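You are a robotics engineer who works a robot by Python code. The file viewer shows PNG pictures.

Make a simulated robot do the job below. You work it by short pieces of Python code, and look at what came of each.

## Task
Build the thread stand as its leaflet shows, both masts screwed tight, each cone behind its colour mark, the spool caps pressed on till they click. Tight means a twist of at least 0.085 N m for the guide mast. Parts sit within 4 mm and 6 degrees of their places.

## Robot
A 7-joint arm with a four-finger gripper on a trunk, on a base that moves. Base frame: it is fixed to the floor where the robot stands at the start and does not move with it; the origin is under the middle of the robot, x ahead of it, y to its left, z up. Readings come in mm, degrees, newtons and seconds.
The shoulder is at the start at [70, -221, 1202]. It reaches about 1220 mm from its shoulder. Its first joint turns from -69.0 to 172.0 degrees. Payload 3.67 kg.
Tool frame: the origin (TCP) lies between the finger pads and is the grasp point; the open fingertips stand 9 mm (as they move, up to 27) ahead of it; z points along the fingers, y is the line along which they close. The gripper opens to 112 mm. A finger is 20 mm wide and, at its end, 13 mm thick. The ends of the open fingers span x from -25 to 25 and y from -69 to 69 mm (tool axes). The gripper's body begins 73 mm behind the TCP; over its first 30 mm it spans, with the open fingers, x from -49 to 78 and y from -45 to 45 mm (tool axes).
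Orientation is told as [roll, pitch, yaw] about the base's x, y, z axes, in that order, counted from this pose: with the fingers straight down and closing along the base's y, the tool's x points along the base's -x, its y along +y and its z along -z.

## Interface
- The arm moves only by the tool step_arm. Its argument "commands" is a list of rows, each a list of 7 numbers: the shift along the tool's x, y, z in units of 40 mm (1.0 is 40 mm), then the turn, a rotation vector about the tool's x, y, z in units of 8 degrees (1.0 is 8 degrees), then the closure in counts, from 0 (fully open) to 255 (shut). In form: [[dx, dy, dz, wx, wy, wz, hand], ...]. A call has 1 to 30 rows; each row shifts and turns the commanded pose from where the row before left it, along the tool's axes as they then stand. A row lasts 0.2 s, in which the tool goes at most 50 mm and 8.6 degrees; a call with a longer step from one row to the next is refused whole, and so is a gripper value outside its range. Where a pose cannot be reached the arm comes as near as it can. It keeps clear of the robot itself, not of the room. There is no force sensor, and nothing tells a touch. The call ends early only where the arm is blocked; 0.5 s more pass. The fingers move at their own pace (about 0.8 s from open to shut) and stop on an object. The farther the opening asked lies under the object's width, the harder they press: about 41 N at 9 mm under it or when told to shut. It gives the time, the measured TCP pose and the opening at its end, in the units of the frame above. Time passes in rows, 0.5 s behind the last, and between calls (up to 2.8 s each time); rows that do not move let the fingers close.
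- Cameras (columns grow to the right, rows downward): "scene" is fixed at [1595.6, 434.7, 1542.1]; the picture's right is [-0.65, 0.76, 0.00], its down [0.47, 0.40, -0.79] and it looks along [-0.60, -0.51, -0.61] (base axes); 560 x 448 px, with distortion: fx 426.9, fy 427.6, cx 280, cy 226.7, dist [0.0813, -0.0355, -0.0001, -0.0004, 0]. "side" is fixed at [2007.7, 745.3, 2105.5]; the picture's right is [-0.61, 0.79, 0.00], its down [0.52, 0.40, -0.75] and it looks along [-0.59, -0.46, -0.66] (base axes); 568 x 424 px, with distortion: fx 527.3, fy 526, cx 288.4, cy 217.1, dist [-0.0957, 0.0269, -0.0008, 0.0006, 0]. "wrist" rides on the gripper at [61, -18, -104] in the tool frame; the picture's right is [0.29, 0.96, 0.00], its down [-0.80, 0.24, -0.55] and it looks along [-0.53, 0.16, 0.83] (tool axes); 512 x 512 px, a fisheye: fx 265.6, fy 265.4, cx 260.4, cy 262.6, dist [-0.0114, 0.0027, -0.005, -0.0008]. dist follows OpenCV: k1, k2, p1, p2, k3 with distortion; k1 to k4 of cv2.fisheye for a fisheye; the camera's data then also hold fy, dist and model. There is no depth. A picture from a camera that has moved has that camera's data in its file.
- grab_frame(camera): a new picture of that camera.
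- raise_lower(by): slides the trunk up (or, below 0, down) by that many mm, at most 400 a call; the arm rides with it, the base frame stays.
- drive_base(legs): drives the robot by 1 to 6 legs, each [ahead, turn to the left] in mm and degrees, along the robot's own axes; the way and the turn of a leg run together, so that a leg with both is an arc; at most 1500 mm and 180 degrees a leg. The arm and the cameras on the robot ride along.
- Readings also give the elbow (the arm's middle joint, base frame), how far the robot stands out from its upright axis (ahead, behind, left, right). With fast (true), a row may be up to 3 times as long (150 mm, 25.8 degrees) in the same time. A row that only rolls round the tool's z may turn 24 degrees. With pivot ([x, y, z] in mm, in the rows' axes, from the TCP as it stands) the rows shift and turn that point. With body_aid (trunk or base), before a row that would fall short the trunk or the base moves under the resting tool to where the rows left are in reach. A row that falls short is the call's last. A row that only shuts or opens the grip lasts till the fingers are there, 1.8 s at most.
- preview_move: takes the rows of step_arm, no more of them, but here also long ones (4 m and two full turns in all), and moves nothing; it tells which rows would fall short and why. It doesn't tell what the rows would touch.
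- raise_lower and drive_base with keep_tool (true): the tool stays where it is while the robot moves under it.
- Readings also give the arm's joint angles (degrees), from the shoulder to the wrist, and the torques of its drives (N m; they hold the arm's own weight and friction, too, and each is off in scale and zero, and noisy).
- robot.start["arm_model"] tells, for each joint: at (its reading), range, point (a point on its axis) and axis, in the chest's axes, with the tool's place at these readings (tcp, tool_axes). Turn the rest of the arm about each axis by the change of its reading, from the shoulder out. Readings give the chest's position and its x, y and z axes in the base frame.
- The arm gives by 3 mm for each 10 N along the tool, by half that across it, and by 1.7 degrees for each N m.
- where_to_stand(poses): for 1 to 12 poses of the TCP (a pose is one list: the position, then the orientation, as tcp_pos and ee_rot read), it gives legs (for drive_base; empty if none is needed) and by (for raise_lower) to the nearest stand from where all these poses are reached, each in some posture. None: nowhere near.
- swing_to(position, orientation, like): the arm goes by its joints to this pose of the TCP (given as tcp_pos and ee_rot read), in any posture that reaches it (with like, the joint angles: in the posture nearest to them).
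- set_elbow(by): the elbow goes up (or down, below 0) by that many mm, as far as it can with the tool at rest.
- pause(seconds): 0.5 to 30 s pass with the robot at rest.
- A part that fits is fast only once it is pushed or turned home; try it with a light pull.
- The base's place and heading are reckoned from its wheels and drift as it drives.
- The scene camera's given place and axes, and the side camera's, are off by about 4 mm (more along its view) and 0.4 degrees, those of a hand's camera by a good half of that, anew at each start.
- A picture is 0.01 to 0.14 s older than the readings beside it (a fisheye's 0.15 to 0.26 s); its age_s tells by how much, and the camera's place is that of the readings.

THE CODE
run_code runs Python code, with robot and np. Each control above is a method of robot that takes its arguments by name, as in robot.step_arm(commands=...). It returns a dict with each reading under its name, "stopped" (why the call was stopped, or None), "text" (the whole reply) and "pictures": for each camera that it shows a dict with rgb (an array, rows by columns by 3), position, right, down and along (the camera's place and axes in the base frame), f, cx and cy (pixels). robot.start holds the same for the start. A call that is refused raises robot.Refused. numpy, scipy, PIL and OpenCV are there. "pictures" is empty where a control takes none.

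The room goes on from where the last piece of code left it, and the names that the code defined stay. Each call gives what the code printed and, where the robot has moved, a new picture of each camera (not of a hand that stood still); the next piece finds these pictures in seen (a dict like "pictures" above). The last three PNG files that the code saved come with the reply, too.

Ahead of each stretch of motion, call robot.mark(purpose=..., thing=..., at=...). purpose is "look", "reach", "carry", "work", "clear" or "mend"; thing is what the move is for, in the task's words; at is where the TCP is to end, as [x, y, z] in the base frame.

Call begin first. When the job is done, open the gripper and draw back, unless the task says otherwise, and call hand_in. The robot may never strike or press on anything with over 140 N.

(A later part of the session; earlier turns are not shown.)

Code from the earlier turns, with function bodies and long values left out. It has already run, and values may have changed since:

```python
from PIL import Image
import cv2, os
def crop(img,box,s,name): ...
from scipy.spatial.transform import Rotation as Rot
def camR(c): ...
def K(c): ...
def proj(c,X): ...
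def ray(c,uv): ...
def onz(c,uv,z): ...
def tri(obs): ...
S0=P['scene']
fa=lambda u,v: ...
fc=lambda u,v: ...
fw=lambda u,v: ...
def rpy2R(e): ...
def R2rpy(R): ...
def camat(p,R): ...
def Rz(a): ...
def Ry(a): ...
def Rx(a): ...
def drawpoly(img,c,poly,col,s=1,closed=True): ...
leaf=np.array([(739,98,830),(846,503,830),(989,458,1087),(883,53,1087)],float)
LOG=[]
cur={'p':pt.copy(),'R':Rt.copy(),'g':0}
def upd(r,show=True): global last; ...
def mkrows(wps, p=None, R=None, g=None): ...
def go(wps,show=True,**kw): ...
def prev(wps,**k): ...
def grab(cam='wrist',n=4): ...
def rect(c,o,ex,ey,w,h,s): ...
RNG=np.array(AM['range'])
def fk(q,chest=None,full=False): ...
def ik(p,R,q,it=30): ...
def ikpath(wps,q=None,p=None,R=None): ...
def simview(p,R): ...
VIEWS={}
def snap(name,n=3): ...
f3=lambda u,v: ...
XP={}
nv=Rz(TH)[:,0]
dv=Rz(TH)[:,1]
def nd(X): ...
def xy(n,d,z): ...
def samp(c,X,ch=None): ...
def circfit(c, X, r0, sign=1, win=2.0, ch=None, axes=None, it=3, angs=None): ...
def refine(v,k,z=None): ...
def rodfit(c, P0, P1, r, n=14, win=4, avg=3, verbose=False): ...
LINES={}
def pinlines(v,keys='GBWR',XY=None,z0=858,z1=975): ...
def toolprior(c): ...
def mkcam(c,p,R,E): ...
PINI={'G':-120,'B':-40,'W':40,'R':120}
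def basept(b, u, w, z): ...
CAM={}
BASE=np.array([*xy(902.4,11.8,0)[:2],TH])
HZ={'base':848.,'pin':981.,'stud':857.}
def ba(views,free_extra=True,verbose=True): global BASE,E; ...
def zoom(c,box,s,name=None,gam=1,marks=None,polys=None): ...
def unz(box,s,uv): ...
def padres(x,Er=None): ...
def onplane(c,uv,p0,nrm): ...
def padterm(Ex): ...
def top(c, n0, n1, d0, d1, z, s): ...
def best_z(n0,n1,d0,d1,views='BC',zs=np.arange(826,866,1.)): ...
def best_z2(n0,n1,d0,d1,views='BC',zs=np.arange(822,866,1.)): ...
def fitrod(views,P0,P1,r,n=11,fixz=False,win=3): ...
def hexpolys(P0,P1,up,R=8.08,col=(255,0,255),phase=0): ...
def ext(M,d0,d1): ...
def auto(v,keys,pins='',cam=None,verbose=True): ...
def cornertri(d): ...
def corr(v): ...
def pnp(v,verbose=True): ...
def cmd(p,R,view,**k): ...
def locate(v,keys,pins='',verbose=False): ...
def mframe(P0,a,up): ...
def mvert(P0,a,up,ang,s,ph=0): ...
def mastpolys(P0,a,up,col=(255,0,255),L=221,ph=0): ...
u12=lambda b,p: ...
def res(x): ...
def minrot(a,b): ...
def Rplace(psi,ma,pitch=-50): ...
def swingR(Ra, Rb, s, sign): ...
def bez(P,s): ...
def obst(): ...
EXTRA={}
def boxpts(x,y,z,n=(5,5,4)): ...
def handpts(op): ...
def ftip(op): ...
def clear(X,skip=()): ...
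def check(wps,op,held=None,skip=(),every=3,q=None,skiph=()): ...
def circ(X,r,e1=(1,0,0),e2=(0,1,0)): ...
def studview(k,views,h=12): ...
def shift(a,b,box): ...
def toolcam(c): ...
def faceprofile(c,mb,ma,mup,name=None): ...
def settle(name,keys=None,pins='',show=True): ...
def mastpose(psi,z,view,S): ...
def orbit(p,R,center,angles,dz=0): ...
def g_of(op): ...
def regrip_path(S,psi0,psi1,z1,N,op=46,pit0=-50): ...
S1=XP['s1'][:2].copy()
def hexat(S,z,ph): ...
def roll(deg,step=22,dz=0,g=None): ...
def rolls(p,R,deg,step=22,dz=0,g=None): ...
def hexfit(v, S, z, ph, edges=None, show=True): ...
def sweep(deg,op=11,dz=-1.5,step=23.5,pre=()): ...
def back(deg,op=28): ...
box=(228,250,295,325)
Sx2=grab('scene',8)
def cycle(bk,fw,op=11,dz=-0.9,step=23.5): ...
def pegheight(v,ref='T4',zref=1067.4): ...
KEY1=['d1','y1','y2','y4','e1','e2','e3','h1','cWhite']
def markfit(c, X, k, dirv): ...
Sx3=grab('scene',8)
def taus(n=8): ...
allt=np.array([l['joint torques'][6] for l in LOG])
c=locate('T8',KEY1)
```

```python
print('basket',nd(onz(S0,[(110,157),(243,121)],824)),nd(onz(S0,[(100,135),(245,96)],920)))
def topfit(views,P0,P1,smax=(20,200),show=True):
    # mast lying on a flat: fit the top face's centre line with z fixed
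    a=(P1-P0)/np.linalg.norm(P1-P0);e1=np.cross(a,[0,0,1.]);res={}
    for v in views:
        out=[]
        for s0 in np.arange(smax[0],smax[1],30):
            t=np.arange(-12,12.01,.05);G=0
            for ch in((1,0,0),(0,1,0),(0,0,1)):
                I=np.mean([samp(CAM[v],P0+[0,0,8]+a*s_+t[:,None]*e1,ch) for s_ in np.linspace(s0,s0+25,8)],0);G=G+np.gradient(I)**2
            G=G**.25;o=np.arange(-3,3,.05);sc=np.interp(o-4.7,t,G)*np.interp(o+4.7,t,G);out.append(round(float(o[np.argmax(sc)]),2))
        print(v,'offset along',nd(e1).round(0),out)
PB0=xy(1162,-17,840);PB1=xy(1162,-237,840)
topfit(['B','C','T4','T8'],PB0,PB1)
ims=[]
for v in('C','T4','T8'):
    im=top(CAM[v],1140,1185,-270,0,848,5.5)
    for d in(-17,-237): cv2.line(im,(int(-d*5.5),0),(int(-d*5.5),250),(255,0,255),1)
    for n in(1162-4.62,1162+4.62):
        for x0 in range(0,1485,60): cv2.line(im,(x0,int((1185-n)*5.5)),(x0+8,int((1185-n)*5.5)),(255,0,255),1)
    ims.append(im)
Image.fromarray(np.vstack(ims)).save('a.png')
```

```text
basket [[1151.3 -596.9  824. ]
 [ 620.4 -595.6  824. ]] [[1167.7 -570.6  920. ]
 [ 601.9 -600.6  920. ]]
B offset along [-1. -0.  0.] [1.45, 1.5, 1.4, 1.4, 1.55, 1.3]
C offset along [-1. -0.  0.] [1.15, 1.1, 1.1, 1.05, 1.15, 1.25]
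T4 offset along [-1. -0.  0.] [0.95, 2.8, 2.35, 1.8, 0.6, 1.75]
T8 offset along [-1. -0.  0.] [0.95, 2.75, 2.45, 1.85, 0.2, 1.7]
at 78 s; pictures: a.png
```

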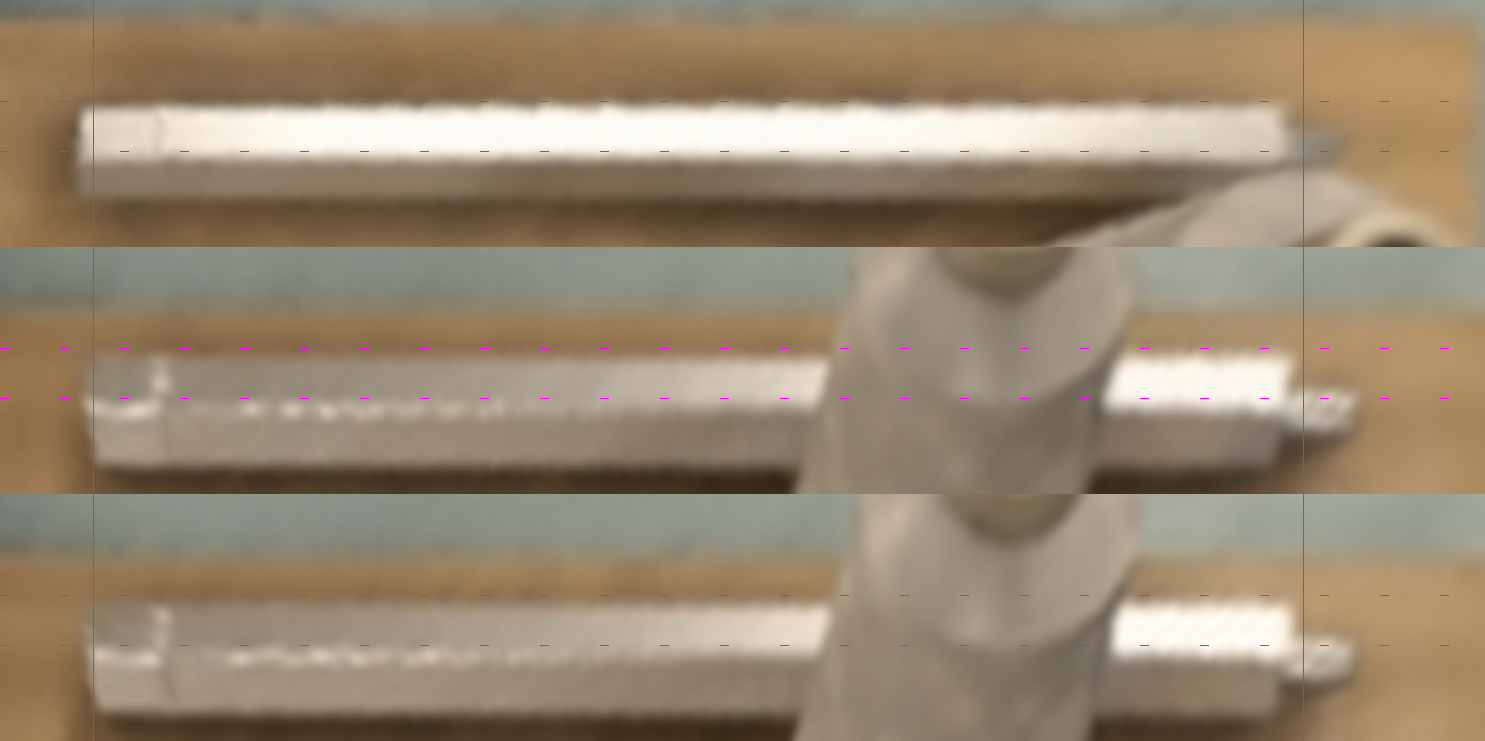

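```python
def setbase(b):
    global BASE
    BASE=np.array(b,float)
    for k,u in PINI.items():
        XP['p'+k]=basept(b,u,0,HZ['pin']);XP['b'+k]=basept(b,u,0,HZ['base']);XP['m'+k]=basept(b,u,-43.8,HZ['base']+.3)
    XP['s1']=basept(b,-185,0,852);XP['s2']=basept(b,185,0,852)
    EXTRA['mastA']=(*XP['s1'][:2],10,1081)
th=BASE[2]-1.4;pg=xy(902.5,-107.6,0)[:2]
setbase([*(pg+(Rz(th)@[0,120,0])[:2]),th]);print(nd(XP['s1']),nd(XP['s2']))
def resample(P,Rfun,N=None,v=42,w=8,g=None,ease=True):
    # Bezier path, rows evenly spaced in time with soft start and stop
    S=np.linspace(0,1,400);X=np.array([bez(P,s) for s in S]);L=np.r_[0,np.cumsum(np.linalg.norm(np.diff(X,axis=0),axis=1))]
    Rs=[Rfun(u) for u in np.linspace(0,1,41)];A_=sum(np.degrees(np.linalg.norm(Rot.from_matrix(a.T@b).as_rotvec())) for a,b in zip(Rs,Rs[1:]))
    n=N or max(2,int(np.ceil(L[-1]/v))+(1 if ease else 0))
    while True:
        wt=np.ones(n)
        if ease and n>3: wt[0]=.6;wt[-1]=.45
        U=np.cumsum(wt)/wt.sum();out=[dict(p=bez(P,np.interp(u*L[-1],L,S)),R=Rfun(u),n=1,**({} if g is None else {'g':g})) for u in U]
        Rp_=Rfun(0);mx=0
        for o in out: mx=max(mx,np.degrees(np.linalg.norm(Rot.from_matrix(Rp_.T@o['R']).as_rotvec())));Rp_=o['R']
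        if mx<=8.5 or N: return out
        n+=1
def slerp(Ra,Rb,a=0,b=1):
    rv=Rot.from_matrix(Ra.T@Rb).as_rotvec();return lambda u:Ra@Rot.from_rotvec(rv*np.clip((u-a)/(b-a),0,1)).as_matrix()
OFF=np.array([1.3,-0.3,-0.6])
RgB=rpy2R((0,40,-104.55));pre=xy(1161,-192,950)-OFF
p0=cur['p']+[0,0,45]
w=[dict(p=p0,n=1,g=g_of(29))]+resample([p0,p0+[0,0,90],xy(1140,-190,1150),pre+[0,0,90],pre],slerp(cur['R'],RgB,.12,.85))
check(w[3:],29,None,every=2);check(w[:3],29,None,every=1)
H=handpts(29);print('grasp clearance',clear(xy(1161,-192,870)+H@RgB.T),clear(xy(1161,-192,900)+H@RgB.T),len(w))
```

```text
[ 900.8 -172.6  852. ] [910.4 197.3 852. ]
0 [ 979.9 -177.9 1138.3] [  -1.    8. -116.] step 121 8.0 q [107.  74.  88. 113. -76. -95. 156.] hand (50, 'mastA') held (999, '') 
2 [1056.  -183.8 1121.7] [  -1.   18. -112.] step 39 5.8 q [103.  73.  88. 102. -72. -86. 142.] hand (118, 'mastA') held (999, '') 
4 [1119.4 -188.7 1076.6] [  -1.   29. -109.] step 39 5.8 q [ 96.  71.  88.  91. -64. -77. 127.] hand (100, 'cWhite') held (999, '') 
6 [1154.4 -191.6 1007.2] [   0.   40. -105.] step 39 5.4 q [ 88.  69.  89.  83. -53. -70. 111.] hand (33, 'cWhite') held (999, '') 
8 [1159.7 -192.   950.6] [   0.   40. -105.] step 18 0.0 q [ 84.  68.  88.  81. -53. -66. 107.] hand (6, 'cWhite') held (999, '') 
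min joint margin 16 hand (6, 'cWhite') held (999, '')
0 [ 902.3 -172.  1090.1] [   0.    0. -118.] step 45 0.0 q [106.  77.  86. 125. -81. -97. 166.] hand (3, 'mastA') held (999, '') 
1 [ 909.  -172.5 1112.3] [   0.    0. -118.] step 23 0.0 q [107.  76.  87. 123. -79. -99. 166.] hand (4, 'mastA') held (999, '') 
2 [ 941.2 -175.  1133.4] [  -0.    2. -118.] step 39 2.3 q [108.  75.  87. 118. -78. -99. 162.] hand (25, 'mastA') held (999, '') 
min joint margin 6 hand (3, 'mastA') held (999, '')
grasp clearance (7, 'cWhite') (7, 'cWhite') 12
at 78 s; pictures: none, as the robot has not moved
```

```python
p0=cur['p']+[0,0,60]
robot.mark(purpose='clear',thing='guide mast',at=p0.round().tolist())
w1=[dict(g=g_of(30),n=1),dict(p=cur['p']+[0,0,25],n=1),dict(p=p0,n=1)]
w=resample([p0,p0+[0,0,70],xy(1140,-190,1140),pre+[0,0,90],pre],slerp(cur['R'],RgB,.1,.85))
check(w,30,None,every=0)
robot.mark(purpose='reach',thing='second guide mast',at=xy(1161,-192,870).round().tolist())
go(w1+w)
c=settle('D2');crop(c['rgb'],(0,0,512,400),3,'a.png')
```

```text
min joint margin 6 hand (6, 'cWhite') held (999, '')
t 81.6 tcp [1074.4, -478.5, 948.6] rot [0.1, 40.2, -104.5] open 29.9 stop None 
  q [83.6, 67.9, 88.7, 80.9, -52.8, -66.4, 107.0] tau [34.79, 2.94, 20.2, 0.81, 1.22, 0.36, -0.09] chest [268.7, -1.4, 1209.2]
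  err [ 0.2 -1.3 -2. ] [ 0.2 -0.1 -0. ] rows 14
t 82.1 tcp [1074.9, -478.1, 948.6] rot [0.1, 40.2, -104.5] open 29.9 stop None 
  q [83.6, 67.8, 88.7, 80.9, -52.8, -66.4, 107.0] tau [35.29, 3.96, 20.99, 1.67, 1.11, 0.29, -0.07] chest [268.7, -1.5, 1209.2]
D2 cam in tool [  60.3  -17.6 -104.5] [0.1, -0.06, -0.11]
at 82 s; pictures: scene, wrist, side, a.png
```

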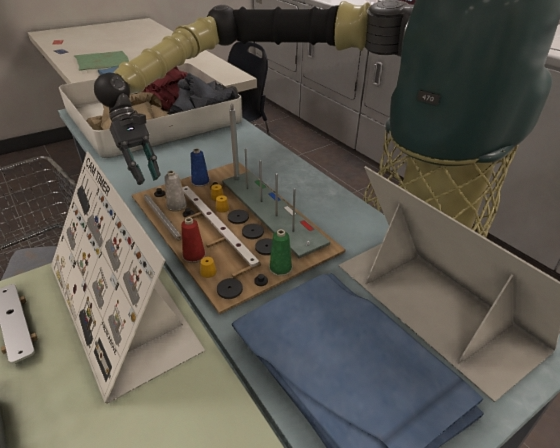

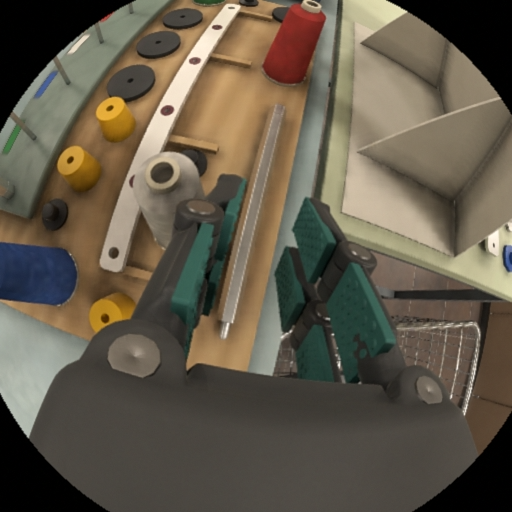

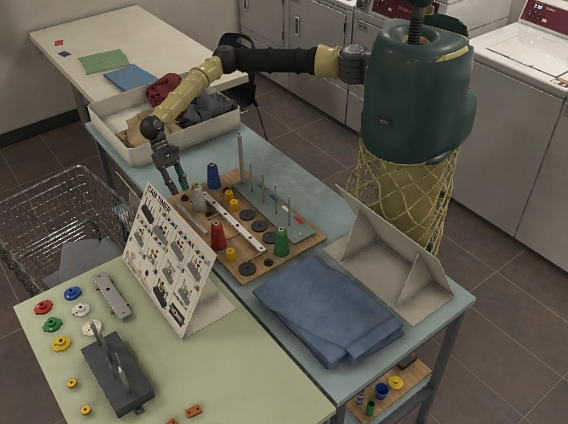

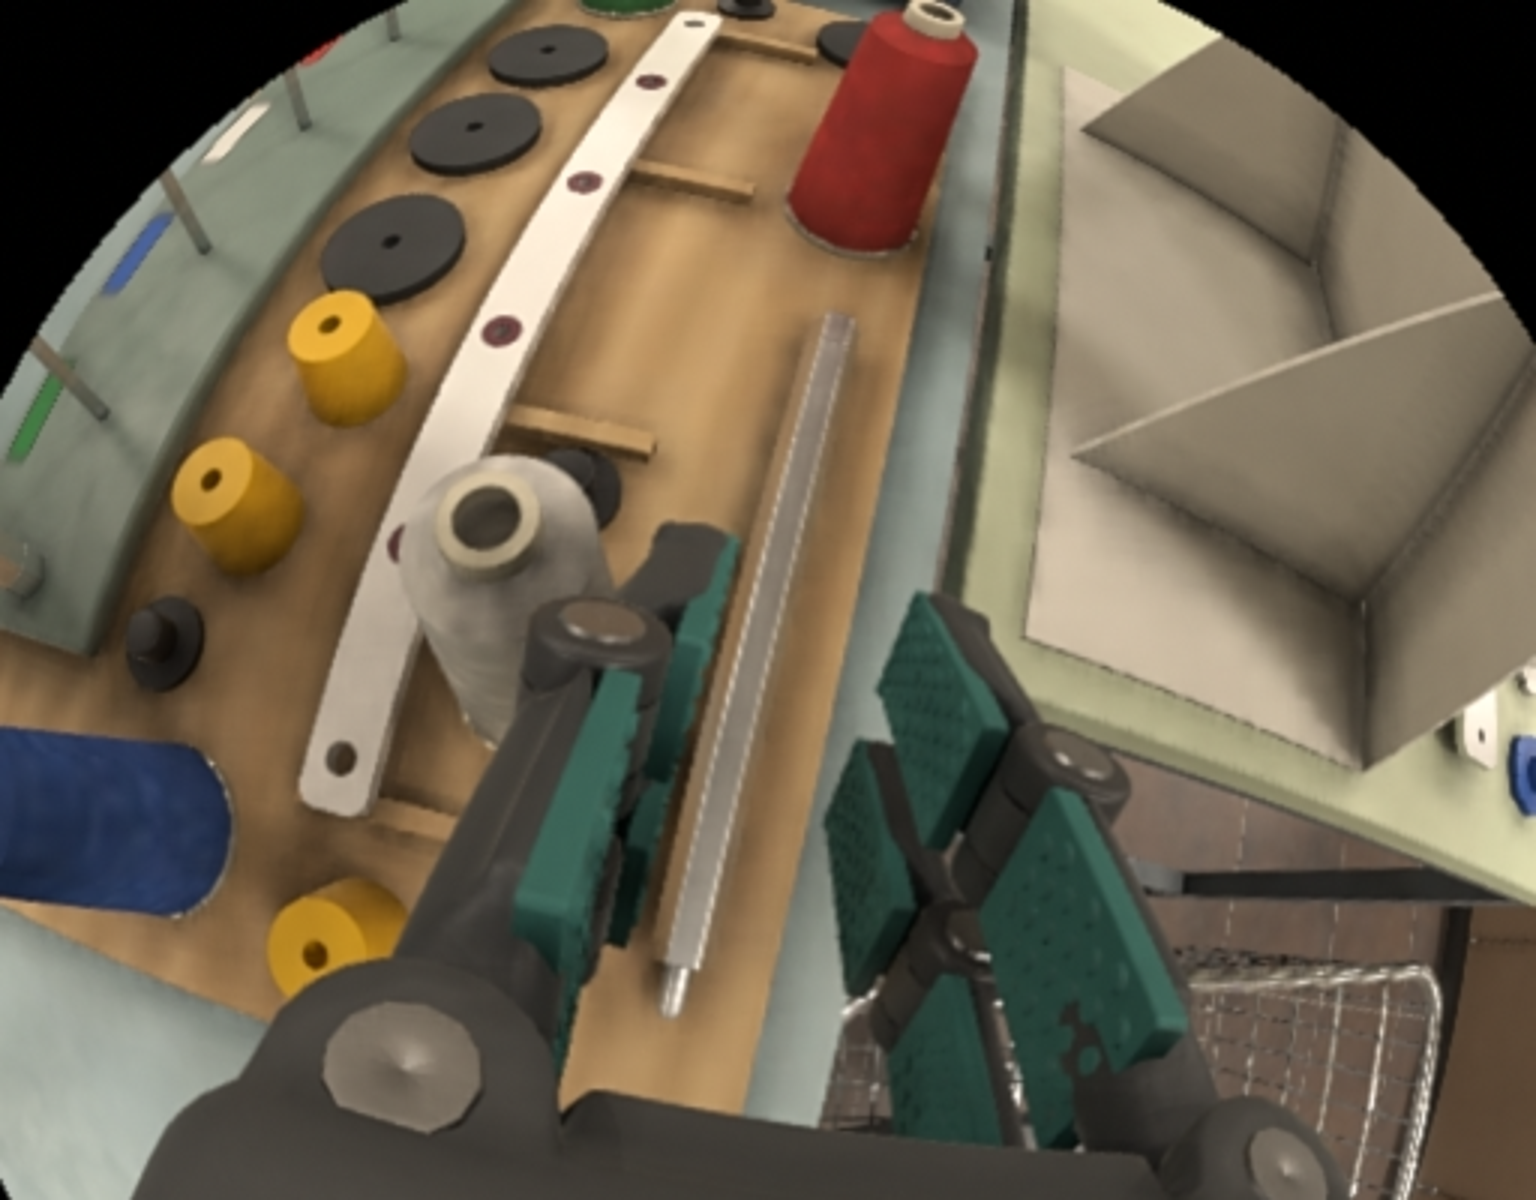

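```python
c=locate('D2',['d1','d2','y1','y2','y4','e2','e3','e4','h1','cWhite'])
PB0=xy(1161,-14.8,839.4);PB1=xy(1161,-234.6,839.4)
topfit(['D2'],PB0,PB1)
pl=mastpolys(PB0,PB1-PB0,[0,0,1],L=220)
Image.fromarray(np.hstack([zoom(c,b,12,polys=pl) for b in[(255,90,300,135),(205,300,250,345)]])).save('a.png')
def armpts(q):
    p,R,ax,ps=fk(q,full=True)
    return np.vstack([np.linspace(ps[1],ps[3],20),np.linspace(ps[3],ps[5],25),np.linspace(ps[5],ps[6],3)]),ps
LEAF=np.array([leaf[3]+(leaf[2]-leaf[3])*a+(leaf[0]-leaf[3])*b for a in np.linspace(0,1,30) for b in np.linspace(0,1,20)])
def dleaf(X): 
    from scipy.spatial import cKDTree
    return float(cKDTree(LEAF).query(X)[0].min().round())
def check(wps,op,held=None,skip=(),every=3,q=None,skiph=(),p=None,R=None):
    q=np.array(last['joint angles']) if q is None else q;H=handpts(op);p=cur['p'] if p is None else p;R=cur['R'] if R is None else R;mm=999;ch=cm=ca=(999,'');cl=999
    for i,w in enumerate(wps):
        p1=np.array(w.get('p',p));R1=w.get('R',R);st=(np.linalg.norm(p1-p),np.degrees(np.linalg.norm(Rot.from_matrix(R.T@R1).as_rotvec())))
        p,R=p1,R1;q=ik(p,R,q);m=np.minimum(q-RNG[:,0],RNG[:,1]-q).min();mm=min(mm,m);pt_=p+OFF
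        a=clear(pt_+H@R.T,skip);b=clear(pt_+held@R.T,tuple(skip)+tuple(skiph)) if held is not None else (999,'');ch=min(ch,a);cm=min(cm,b)
        AP,ps=armpts(q);ar=clear(AP);ar=(ar[0]-55,ar[1]);ca=min(ca,ar);cl=min(cl,dleaf(pt_+H@R.T),dleaf(AP)-55)
        if every and(i%every==0 or i==len(wps)-1):print(i,nd(p).round(0),R2rpy(R).round(0),'step %.0f %.1f'%st,'q',q.round(0),'hand',a,'held',b,'arm',ar,'elbow z',ps[3][2].round(0))
    print('min joint margin',round(mm),'hand',ch,'held',cm,'arm',ca,'leaflet',cl);return q
S2=XP['s2'][:2].copy()
pG_=xy(1161,-192,870);mbB=RgB.T@(PB0-pG_);maB=RgB.T@(-dv);print(mbB,maB)
def swingB(psi,mb,ma,T0,Ra,zf=872,N=29):
    Rp=Rplace(psi,ma);Tf=np.r_[S2,zf]-Rp@mb-OFF
    return [dict(p=bez([T0,xy(1150,-170,1100),xy(1020,110,1170),Tf+[0,0,100],Tf],(i/N)),R=swingR(Ra,Rp,min(1,i/(N-1)),-1),n=1) for i in range(1,N+1)]
T0=pG_+[0,0,115]
for psi in(135,):
    sw=swingB(psi,mbB,maB,T0,RgB);q=check([dict(p=T0,R=RgB)]+sw,18,mbB+np.linspace(0,236,40)[:,None]*maB,every=3)
    orb=[dict(p=np.r_[S2,850]-Rplace(a,maB)@mbB,R=Rplace(a,maB)) for a in range(psi,20,-15)];check(orb,18,None,q=q,every=1)
```

```text
D2 true [1160.6 -192.7  948.6] [0.09, 40.27, -104.43] dpose [0.0, 0.31, -0.06, 0.02, -0.03, 0.01] sd [0.12, 0.11, 0.22, 0.04, 0.06, 0.03] true-cmd [ 1.  -0.6 -2. ] 
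   {'d1': (-0.1, 0.0), 'd2': (-0.0, -0.1), 'y1': (0.1, -0.0), 'y2': (-0.0, 0.0), 'y4': (0.0, -0.0), 'e2': (-0.0, 0.2), 'e3': (-0.0, 0.1), 'e4': (0.1, -0.1), 'h1': (-0.1, 0.1), 'cWhite': (-0.0, -0.2)}
D2 offset along [-1.  0.  0.] [0.1, -0.95, -0.95, -0.15, -0.15, -0.1]
[116.1   0.  137.3] [-0.8 -0.  -0.6]
0 [1161. -192.  985.] [   0.   40. -105.] step 34 0.0 q [ 86.  68.  89.  82. -53. -69. 109.] hand (25, 'cWhite') held (38, 'cWhite') arm (157, 'cWhite') elbow z 1193.0
3 [1150. -168. 1030.] [ 15.  37. -74.] step 19 8.1 q [ 88.  66.  92.  82. -54. -76.  90.] hand (49, 'cWhite') held (62, 'cWhite') arm (185, 'cWhite') elbow z 1201.0
6 [1127. -123. 1067.] [ 26.  30. -46.] step 22 8.1 q [ 89.  64.  95.  85. -54. -80.  72.] hand (84, 'cWhite') held (102, 'cWhite') arm (190, 'mastA') elbow z 1207.0
9 [1097.  -66. 1097.] [ 34.  21. -21.] step 24 8.1 q [ 89.  61.  98.  88. -54. -83.  54.] hand (133, 'cWhite') held (78, 'pinW') arm (172, 'mastA') elbow z 1209.0
12 [1063.   -5. 1118.] [39. 10.  2.] step 24 8.1 q [ 88.  58. 101.  91. -53. -85.  37.] hand (154, 'cRed') held (57, 'pinW') arm (153, 'mastA') elbow z 1207.0
15 [1029.   53. 1130.] [41. -2. 23.] step 22 8.1 q [ 87.  53. 104.  94. -53. -86.  19.] hand (155, 'pinW') held (48, 'pinW') arm (132, 'mastA') elbow z 1200.0
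18 [ 997.  102. 1132.] [ 41. -15.  44.] step 19 8.1 q [ 85.  49. 107.  95. -52. -87.   0.] hand (145, 'pinR') held (42, 'pinW') arm (108, 'mastA') elbow z 1185.0
21 [ 970.  141. 1123.] [ 36. -28.  66.] step 15 8.1 q [ 81.  45. 110.  96. -52. -89. -20.] hand (120, 'pinR') held (24, 'pinR') arm (78, 'mastA') elbow z 1163.0
24 [ 950.  167. 1104.] [ 26. -40.  91.] step 12 8.1 q [ 77.  42. 113.  96. -53. -91. -42.] hand (101, 'pinR') held (14, 'pinR') arm (42, 'mastA') elbow z 1133.0
27 [ 938.  180. 1075.] [  8. -49. 123.] step 12 8.1 q [ 73.  39. 116.  95. -54. -94. -66.] hand (70, 'pinR') held (48, 'pinR') arm (3, 'mastA') elbow z 1098.0
29 [ 935.  182. 1050.] [  0. -50. 135.] step 13 0.0 q [ 70.  38. 117.  94. -55. -95. -75.] hand (49, 'pinR') held (62, 'pinR') arm (-18, 'mastA') elbow z 1079.0
min joint margin 19 hand (25, 'cWhite') held (9, 'pinR') arm (-18, 'mastA') leaflet 96.0
0 [ 937.  182. 1027.] [ -0. -50. 135.] step 442 138.9 q [ 69.  38. 116.  94. -56. -95. -77.] hand (36, 'pinR') held (999, '') arm (-29, 'mastA') elbow z 1070.0
1 [ 932.  175. 1027.] [ -0. -50. 120.] step 8 15.0 q [ 67.  44. 117. 101. -59. -83. -66.] hand (32, 'pinR') held (999, '') arm (-22, 'mastA') elbow z 1068.0
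2 [ 926.  171. 1027.] [  0. -50. 105.] step 8 15.0 q [ 65.  49. 117. 108. -64. -71. -53.] hand (30, 'pinR') held (999, '') arm (-14, 'mastA') elbow z 1072.0
3 [ 918.  168. 1027.] [  0. -50.  90.] step 8 15.0 q [ 65.  53. 116. 116. -73. -59. -37.] hand (32, 'pinR') held (999, '') arm (-2, 'mastA') elbow z 1083.0
4 [ 910.  167. 1027.] [ -0. -50.  75.] step 8 15.0 q [ 66.  57. 113. 123. -87. -51. -15.] hand (34, 'pinR') held (999, '') arm (15, 'mastA') elbow z 1097.0
5 [ 902.  168. 1027.] [  0. -50.  60.] step 8 15.0 q [  67.   57.  111.  130. -108.  -49.   12.] hand (33, 'pinR') held (999, '') arm (37, 'mastA') elbow z 1102.0
6 [ 895.  171. 1027.] [  0. -50.  45.] step 8 15.0 q [  66.   55.  111.  135. -127.  -58.   37.] hand (30, 'pinR') held (999, '') arm (55, 'mastA') elbow z 1090.0
7 [ 889.  176. 1027.] [ -0. -50.  30.] step 8 15.0 q [  65.   50.  111.  138. -140.  -72.   56.] hand (31, 'pinR') held (999, '') arm (59, 'mastA') elbow z 1072.0
min joint margin 6 hand (30, 'pinR') held (999, '') arm (-29, 'mastA') leaflet 83.0
at 82 s; pictures: a.png
```

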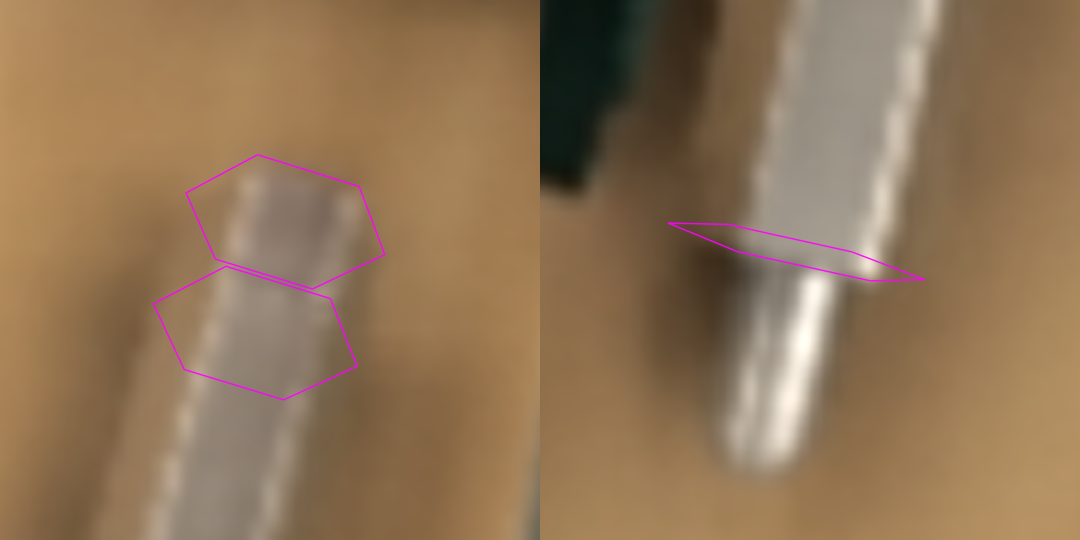

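```python
robot.mark(purpose='reach',thing='second guide mast',at=xy(1161.1,-192,870).round().tolist())
w=cmd(xy(1161.1,-192.3,869.8),rpy2R((0,40,-104.55)),'D2')
go([dict(w,p=w['p']+[0,0,14],n=3),dict(w,n=2),dict(n=1),dict(g=255,n=1)])
c=settle('G2',['d1','y1','y2','e2','e3','e4','h1'])
topfit(['G2'],PB0,PB1)
pl=mastpolys(xy(1161,-15.4,839.2),PB1-PB0,[0,0,1],L=220)
crop(c['rgb'],(0,0,512,400),3,'b.png')
Image.fromarray(np.hstack([zoom(c,b,12,polys=pl) for b in[(280,35,325,80),(205,325,255,370)]])).save('a.png')
```

```text
t 84.1 tcp [1075.9, -476.5, 871.1] rot [-0.4, 40.0, -104.8] open 17.9 stop None 
  q [79.2, 66.1, 86.9, 78.5, -51.7, -62.3, 102.7] tau [34.1, 7.85, 19.78, 0.87, 1.12, -0.2, -0.01] chest [268.2, -1.3, 1201.3]
  err [ 1.1  0.5 -0.7] [0.3 0.2 0.1] rows 7
t 84.6 tcp [1075.8, -476.5, 871.1] rot [-0.4, 40.0, -104.8] open 17.9 stop None 
  q [79.2, 66.1, 86.9, 78.5, -51.7, -62.3, 102.7] tau [34.87, 7.52, 19.98, 0.42, 1.14, 0.09, -0.03] chest [268.1, -1.3, 1201.3]
G2 cam in tool [  59.6  -18.4 -102.7] [0.03, 0.08, -0.04]
G2 true [1161.1 -191.7  870.1] [-0.33, 39.97, -104.74] dpose [-0.03, -0.76, -0.12, -0.05, -0.0, -0.0] sd [0.23, 0.16, 0.34, 0.07, 0.08, 0.06] true-cmd [ 1.  -0.  -1.7] 
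   {'d1': (-0.0, 0.1), 'y1': (0.1, -0.1), 'y2': (-0.1, 0.0), 'e3': (0.0, -0.0), 'h1': (-0.0, 0.2)}
G2 offset along [-1.  0.  0.] [0.25, 0.35, 0.45, 0.3, 0.2, 0.45]
at 85 s; pictures: scene, wrist, side, b.png, a.png
```

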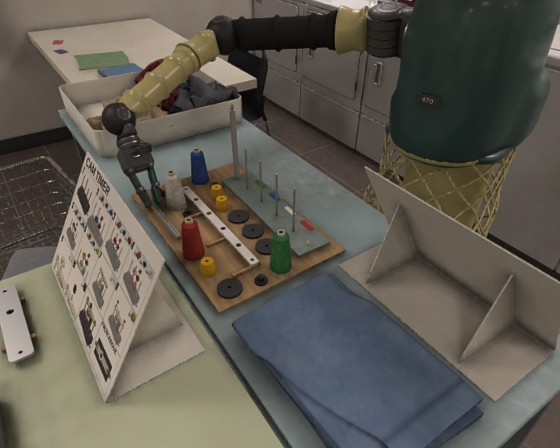

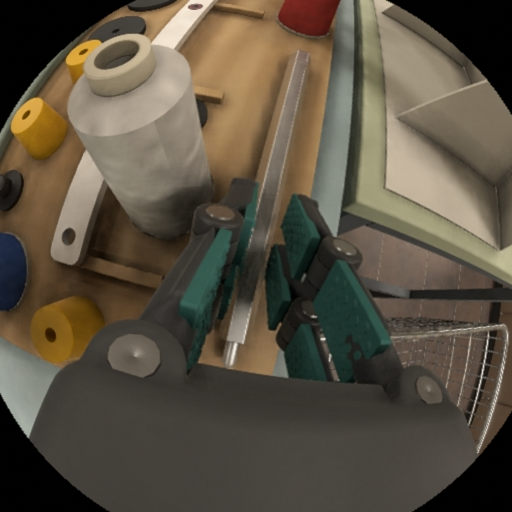

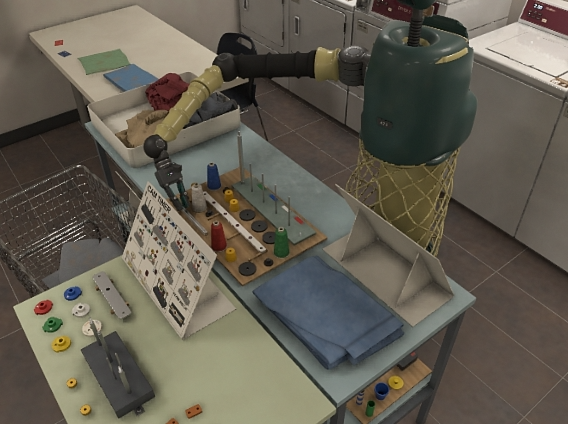

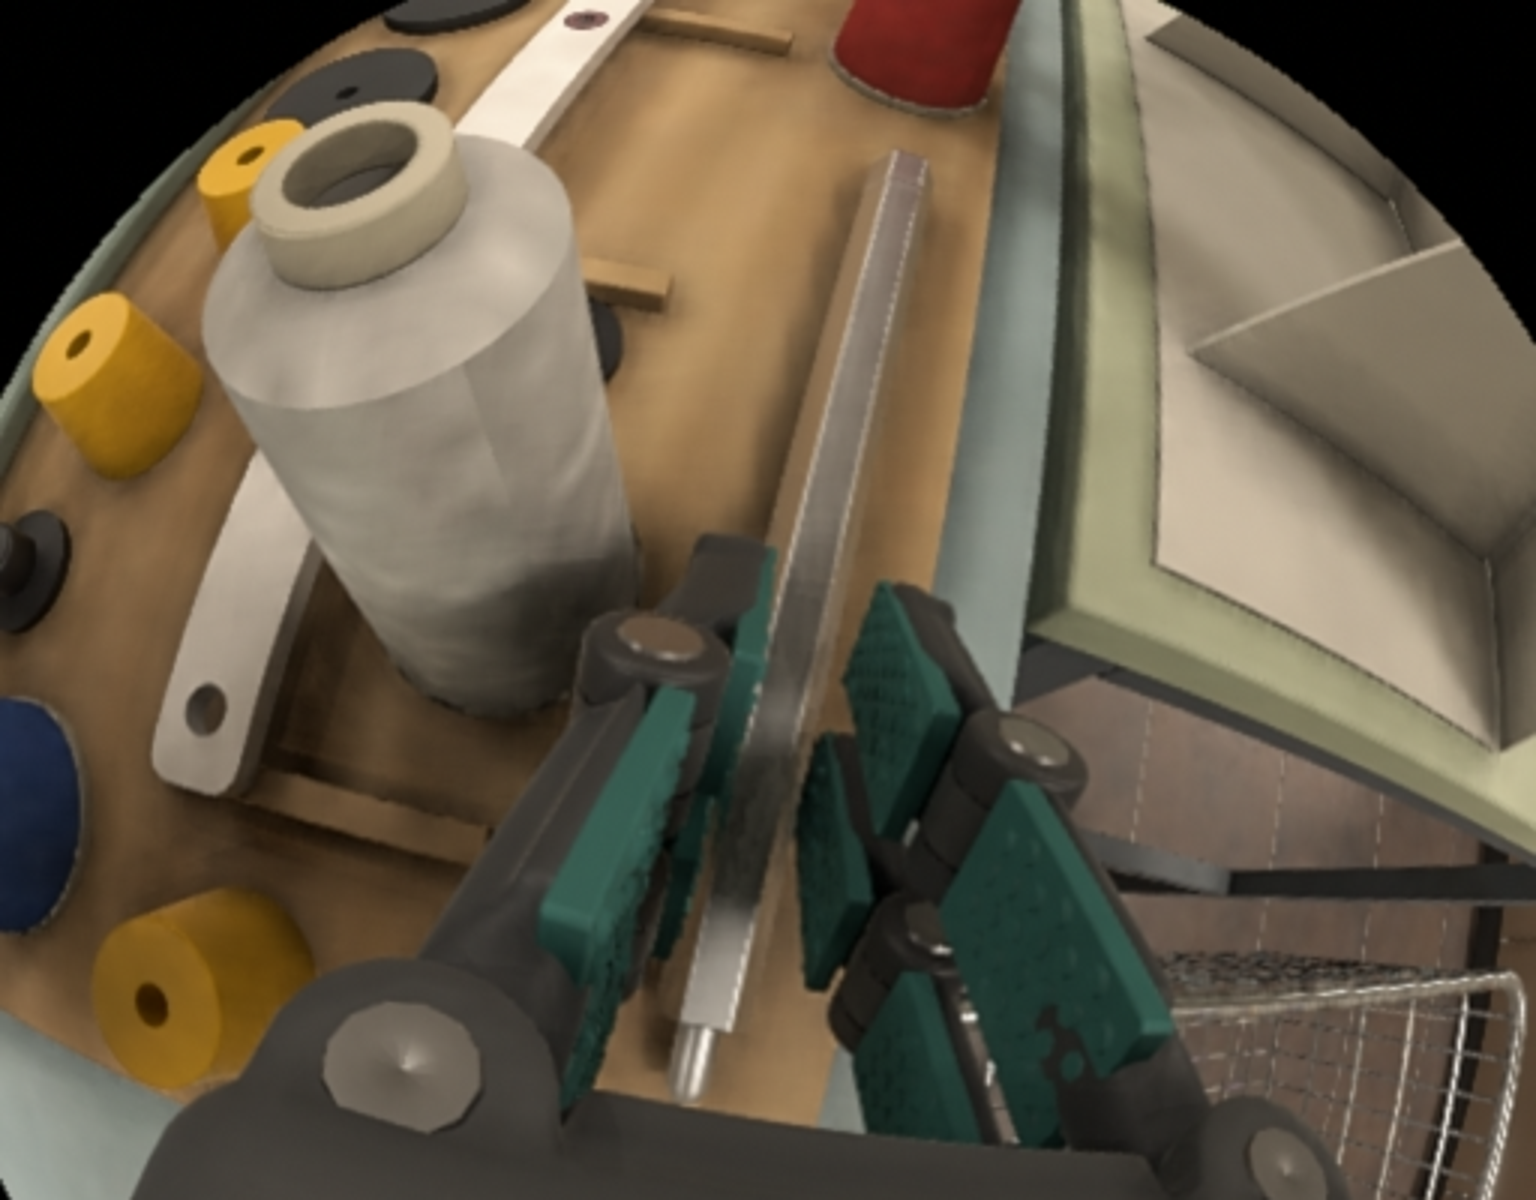

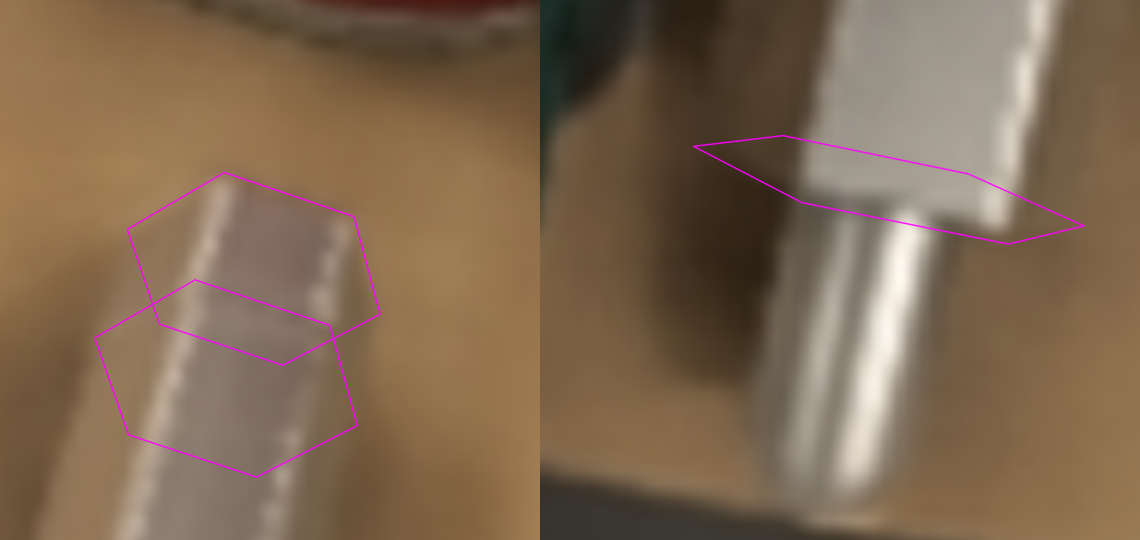

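```python
Tp,TR=CAM['G2']['Tp'],CAM['G2']['TR']
mb=TR.T@(xy(1160.7,-15.3,839.3)-Tp);ma=TR.T@(-dv);mup=TR.T@[0,0,1.];print(mb,ma.round(4).tolist(),mb+ma*181)
robot.mark(purpose='carry',thing='second guide mast',at=(np.r_[S2,872]-Rplace(135,ma)@mb).round().tolist())
go([dict(p=cur['p']+[0,0,15],n=1),dict(p=cur['p']+[0,0,135],n=3)])
r=upd(robot.set_elbow(by=260));print(r['elbow'])
c=settle('L2')
zoom(toolcam(c),(200,30,360,380),4,'a.png',polys=mastpolys(mb,ma,mup,L=220));
Image.fromarray(np.hstack([faceprofile(VIEWS[v],mb,ma,mup) for v in('G2','L2')])).save('b.png')
```

```text
[115.4  -0.2 136.9] [-0.7664, -0.0004, -0.6424] [-23.3  -0.3  20.6]
t 85.9 tcp [1075.0, -479.2, 1002.3] rot [-0.4, 39.7, -104.9] open 17.9 stop None 
  q [88.9, 68.3, 88.7, 81.6, -53.3, -70.9, 110.9] tau [35.7, 1.01, 21.95, 0.51, 1.47, 0.41, -0.13] chest [268.5, -2.4, 1199.7]
  err [ 0.2 -2.2 -4.5] [ 0.   0.2 -0. ] rows 4
t 89.4 tcp [1074.8, -481.1, 1005.8] rot [0.1, 39.7, -104.7] open 17.9 stop None 
  q [134.1, 39.9, 0.9, 81.6, 13.6, -56.1, 68.2] tau [39.59, -21.52, 11.12, -10.88, 1.17, -0.59, 0.05] chest [267.0, -0.1, 1201.8]
[650.1, -555.2, 1453.3]
t 89.9 tcp [1074.8, -479.7, 1003.2] rot [-0.3, 39.8, -104.8] open 17.9 stop None 
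  q [134.0, 39.9, 1.1, 81.6, 13.4, -56.2, 68.4] tau [40.0, -22.14, 12.19, -11.58, 1.16, -0.52, -0.09] chest [267.3, -0.3, 1201.9]
L2 cam in tool [  61.8  -17.8 -104.1] [-0.06, -0.03, -0.13]
face centre along e1 [-0. -1.  0.] [(-0.68, 8.35), (-0.03, 9.65), (0.07, 9.65), (-0.03, 9.75)]
face centre along e1 [-0. -1.  0.] [(0.7, 10.3), (1.17, 9.05), (0.87, 9.05), (0.6, 9.3)]
at 90 s; pictures: scene, wrist, side, a.png, b.png
```

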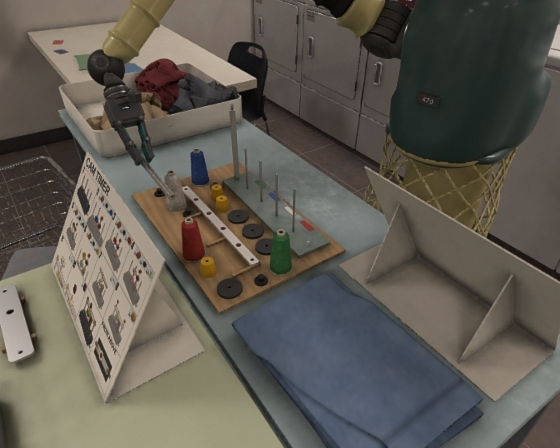

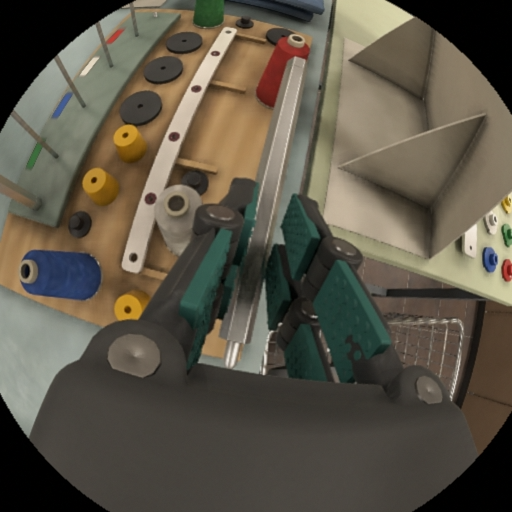

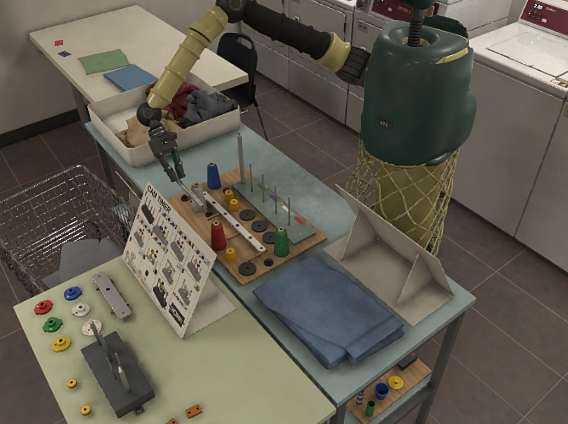

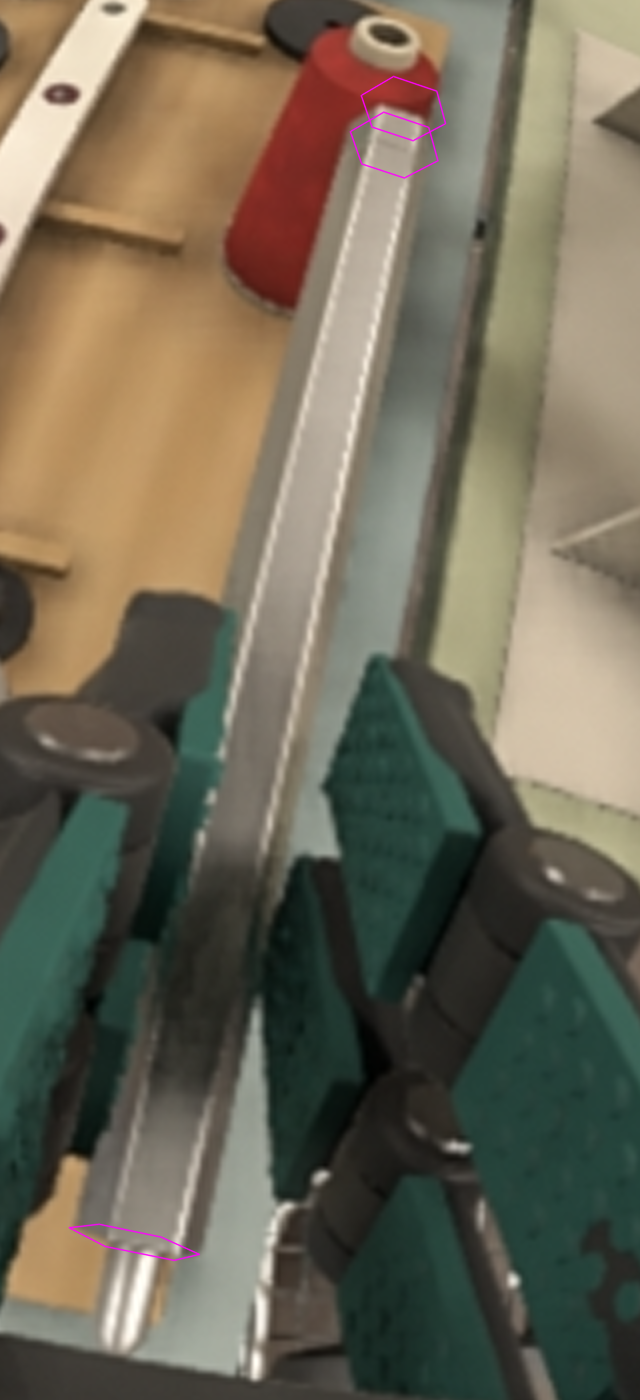

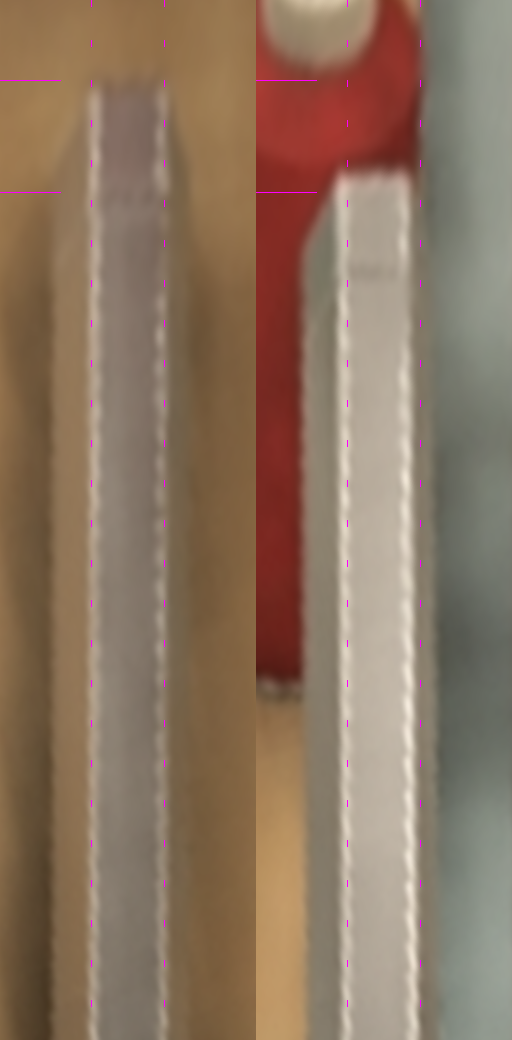

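```python
mb0,ma0,mup0=mb.copy(),ma.copy(),mup.copy();ctc=mb0+ma0*181
def piv(a,ds=0,dy=0):
    R=Ry(a);return ctc+R@(mb0-ctc)+R@ma0*ds+[0,dy,0],R@ma0,R@mup0
cT=toolcam(VIEWS['L2']);a_,e1,e2=mframe(mb0,ma0,mup0)
uv=proj(cT,mb0+e2*8+a_*(11.5-0.6))[0]
angs=np.arange(-8,8,.02);e=[abs(proj(cT,piv(a)[0]+piv(a)[2]*8)[0][1]-uv[1]) for a in angs];ang=angs[np.argmin(e)];print(ang)
mb,ma,mup=piv(ang*1.1)
def swingB(psi,mb,ma,T0,Ra,zf=882,N=29):
    Rp=Rplace(psi,ma,-53);Tf=np.r_[S2,zf]-Rp@mb-OFF
    return [dict(p=bez([T0,xy(1155,-160,1120),xy(1060,170,1200),Tf+[0,0,120]+nv*10,Tf],(i/N)),R=swingR(Ra,Rp,min(1,i/(N-2)),-1),n=1) for i in range(1,N+1)]
sw=swingB(135,mb,ma,cur['p'],cur['R']);q=check(sw,18,mb+np.linspace(0,236,40)[:,None]*ma,every=3)
orb=[dict(p=np.r_[S2,850]-Rplace(a,ma)@mb,R=Rplace(a,ma)) for a in range(135,20,-15)];check(orb,18,None,q=q,every=1)
prev(sw)
```

```text
-2.800000000000111
0 [1159. -185. 1022.] [  5.  39. -94.] step 17 8.5 q [135.  40.   3.  81.  11. -58.  63.] hand (48, 'cWhite') held (57, 'cWhite') arm (186, 'cWhite') elbow z 1457.0
3 [1148. -146. 1065.] [ 19.  34. -63.] step 21 8.5 q [137.  40.   8.  82.   3. -62.  47.] hand (83, 'cWhite') held (96, 'cWhite') arm (211, 'cWhite') elbow z 1468.0
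6 [1128.  -88. 1101.] [ 29.  26. -36.] step 25 8.5 q [137.  40.  15.  84.  -3. -65.  31.] hand (127, 'cWhite') held (120, 'pinW') arm (234, 'mastA') elbow z 1476.0
9 [1101.  -23. 1129.] [ 36.  15. -11.] step 25 8.5 q [136.  39.  23.  86.  -7. -67.  15.] hand (162, 'cRed') held (86, 'pinW') arm (243, 'mastA') elbow z 1478.0
12 [1070.   40. 1149.] [39.  4. 12.] step 24 8.5 q [134.  38.  32.  88. -11. -68.  -2.] hand (175, 'cRed') held (71, 'pinW') arm (254, 'mastA') elbow z 1472.0
15 [1037.   94. 1158.] [39. -9. 34.] step 20 8.5 q [131.  38.  40.  90. -14. -70. -19.] hand (185, 'pinW') held (62, 'pinW') arm (255, 'mastA') elbow z 1459.0
18 [1004.  136. 1155.] [ 36. -22.  57.] step 16 8.5 q [126.  38.  48.  91. -17. -72. -38.] hand (165, 'pinR') held (36, 'pinR') arm (246, 'mastA') elbow z 1437.0
21 [ 975.  163. 1142.] [ 29. -34.  82.] step 13 8.5 q [121.  38.  55.  93. -21. -74. -59.] hand (143, 'pinR') held (2, 'pinR') arm (226, 'mastA') elbow z 1407.0
24 [ 952.  177. 1115.] [ 14. -44. 112.] step 13 8.5 q [115.  38.  62.  94. -24. -76. -80.] hand (111, 'pinR') held (36, 'pinR') arm (193, 'mastA') elbow z 1367.0
27 [ 938.  181. 1076.] [ -0. -47. 135.] step 15 0.0 q [110.  38.  65.  95. -27. -76. -96.] hand (71, 'pinR') held (62, 'pinR') arm (156, 'mastA') elbow z 1330.0
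28 [ 936.  181. 1061.] [ -0. -47. 135.] step 16 0.0 q [109.  38.  64.  95. -28. -75. -96.] hand (57, 'pinR') held (62, 'pinR') arm (146, 'mastA') elbow z 1324.0
min joint margin 33 hand (48, 'cWhite') held (2, 'pinR') arm (146, 'mastA') leaflet 95.0
0 [ 937.  181. 1028.] [ -0. -47. 135.] step 435 137.6 q [107.  38.  64.  95. -29. -74. -98.] hand (35, 'pinR') held (999, '') arm (126, 'mastA') elbow z 1309.0
1 [ 932.  175. 1028.] [ -0. -47. 120.] step 8 15.0 q [109.  43.  62. 101. -29. -61. -87.] hand (31, 'pinR') held (999, '') arm (115, 'mastA') elbow z 1316.0
2 [ 925.  170. 1028.] [ -0. -47. 105.] step 8 15.0 q [113.  47.  58. 109. -31. -48. -76.] hand (29, 'pinR') held (999, '') arm (106, 'mastA') elbow z 1329.0
3 [ 918.  167. 1028.] [ -0. -47.  90.] step 8 15.0 q [118.  49.  51. 116. -36. -33. -61.] hand (32, 'pinR') held (999, '') arm (103, 'mastA') elbow z 1356.0
4 [ 910.  166. 1028.] [ -0. -47.  75.] step 8 15.0 q [128.  46.  40. 123. -42. -16. -44.] hand (34, 'pinR') held (999, '') arm (110, 'pinW') elbow z 1416.0
5 [ 902.  167. 1028.] [ -0. -47.  60.] step 8 15.0 q [140.  33.  24. 129. -41.   4. -27.] hand (33, 'pinR') held (999, '') arm (114, 'pinW') elbow z 1522.0
6 [ 894.  171. 1028.] [ -0. -47.  45.] step 8 15.0 q [146.  17.  16. 134. -28.  21. -18.] hand (29, 'pinR') held (999, '') arm (125, 'pinW') elbow z 1597.0
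7 [ 888.  176. 1028.] [ -0. -47.  30.] step 8 15.0 q [149.   4.  15. 137. -11.  31. -12.] hand (30, 'pinR') held (999, '') arm (143, 'pinW') elbow z 1628.0
min joint margin 7 hand (29, 'pinR') held (999, '') arm (103, 'mastA') leaflet 82.0
29 every row is in reach
at 90 s; pictures: scene, wrist, side
```

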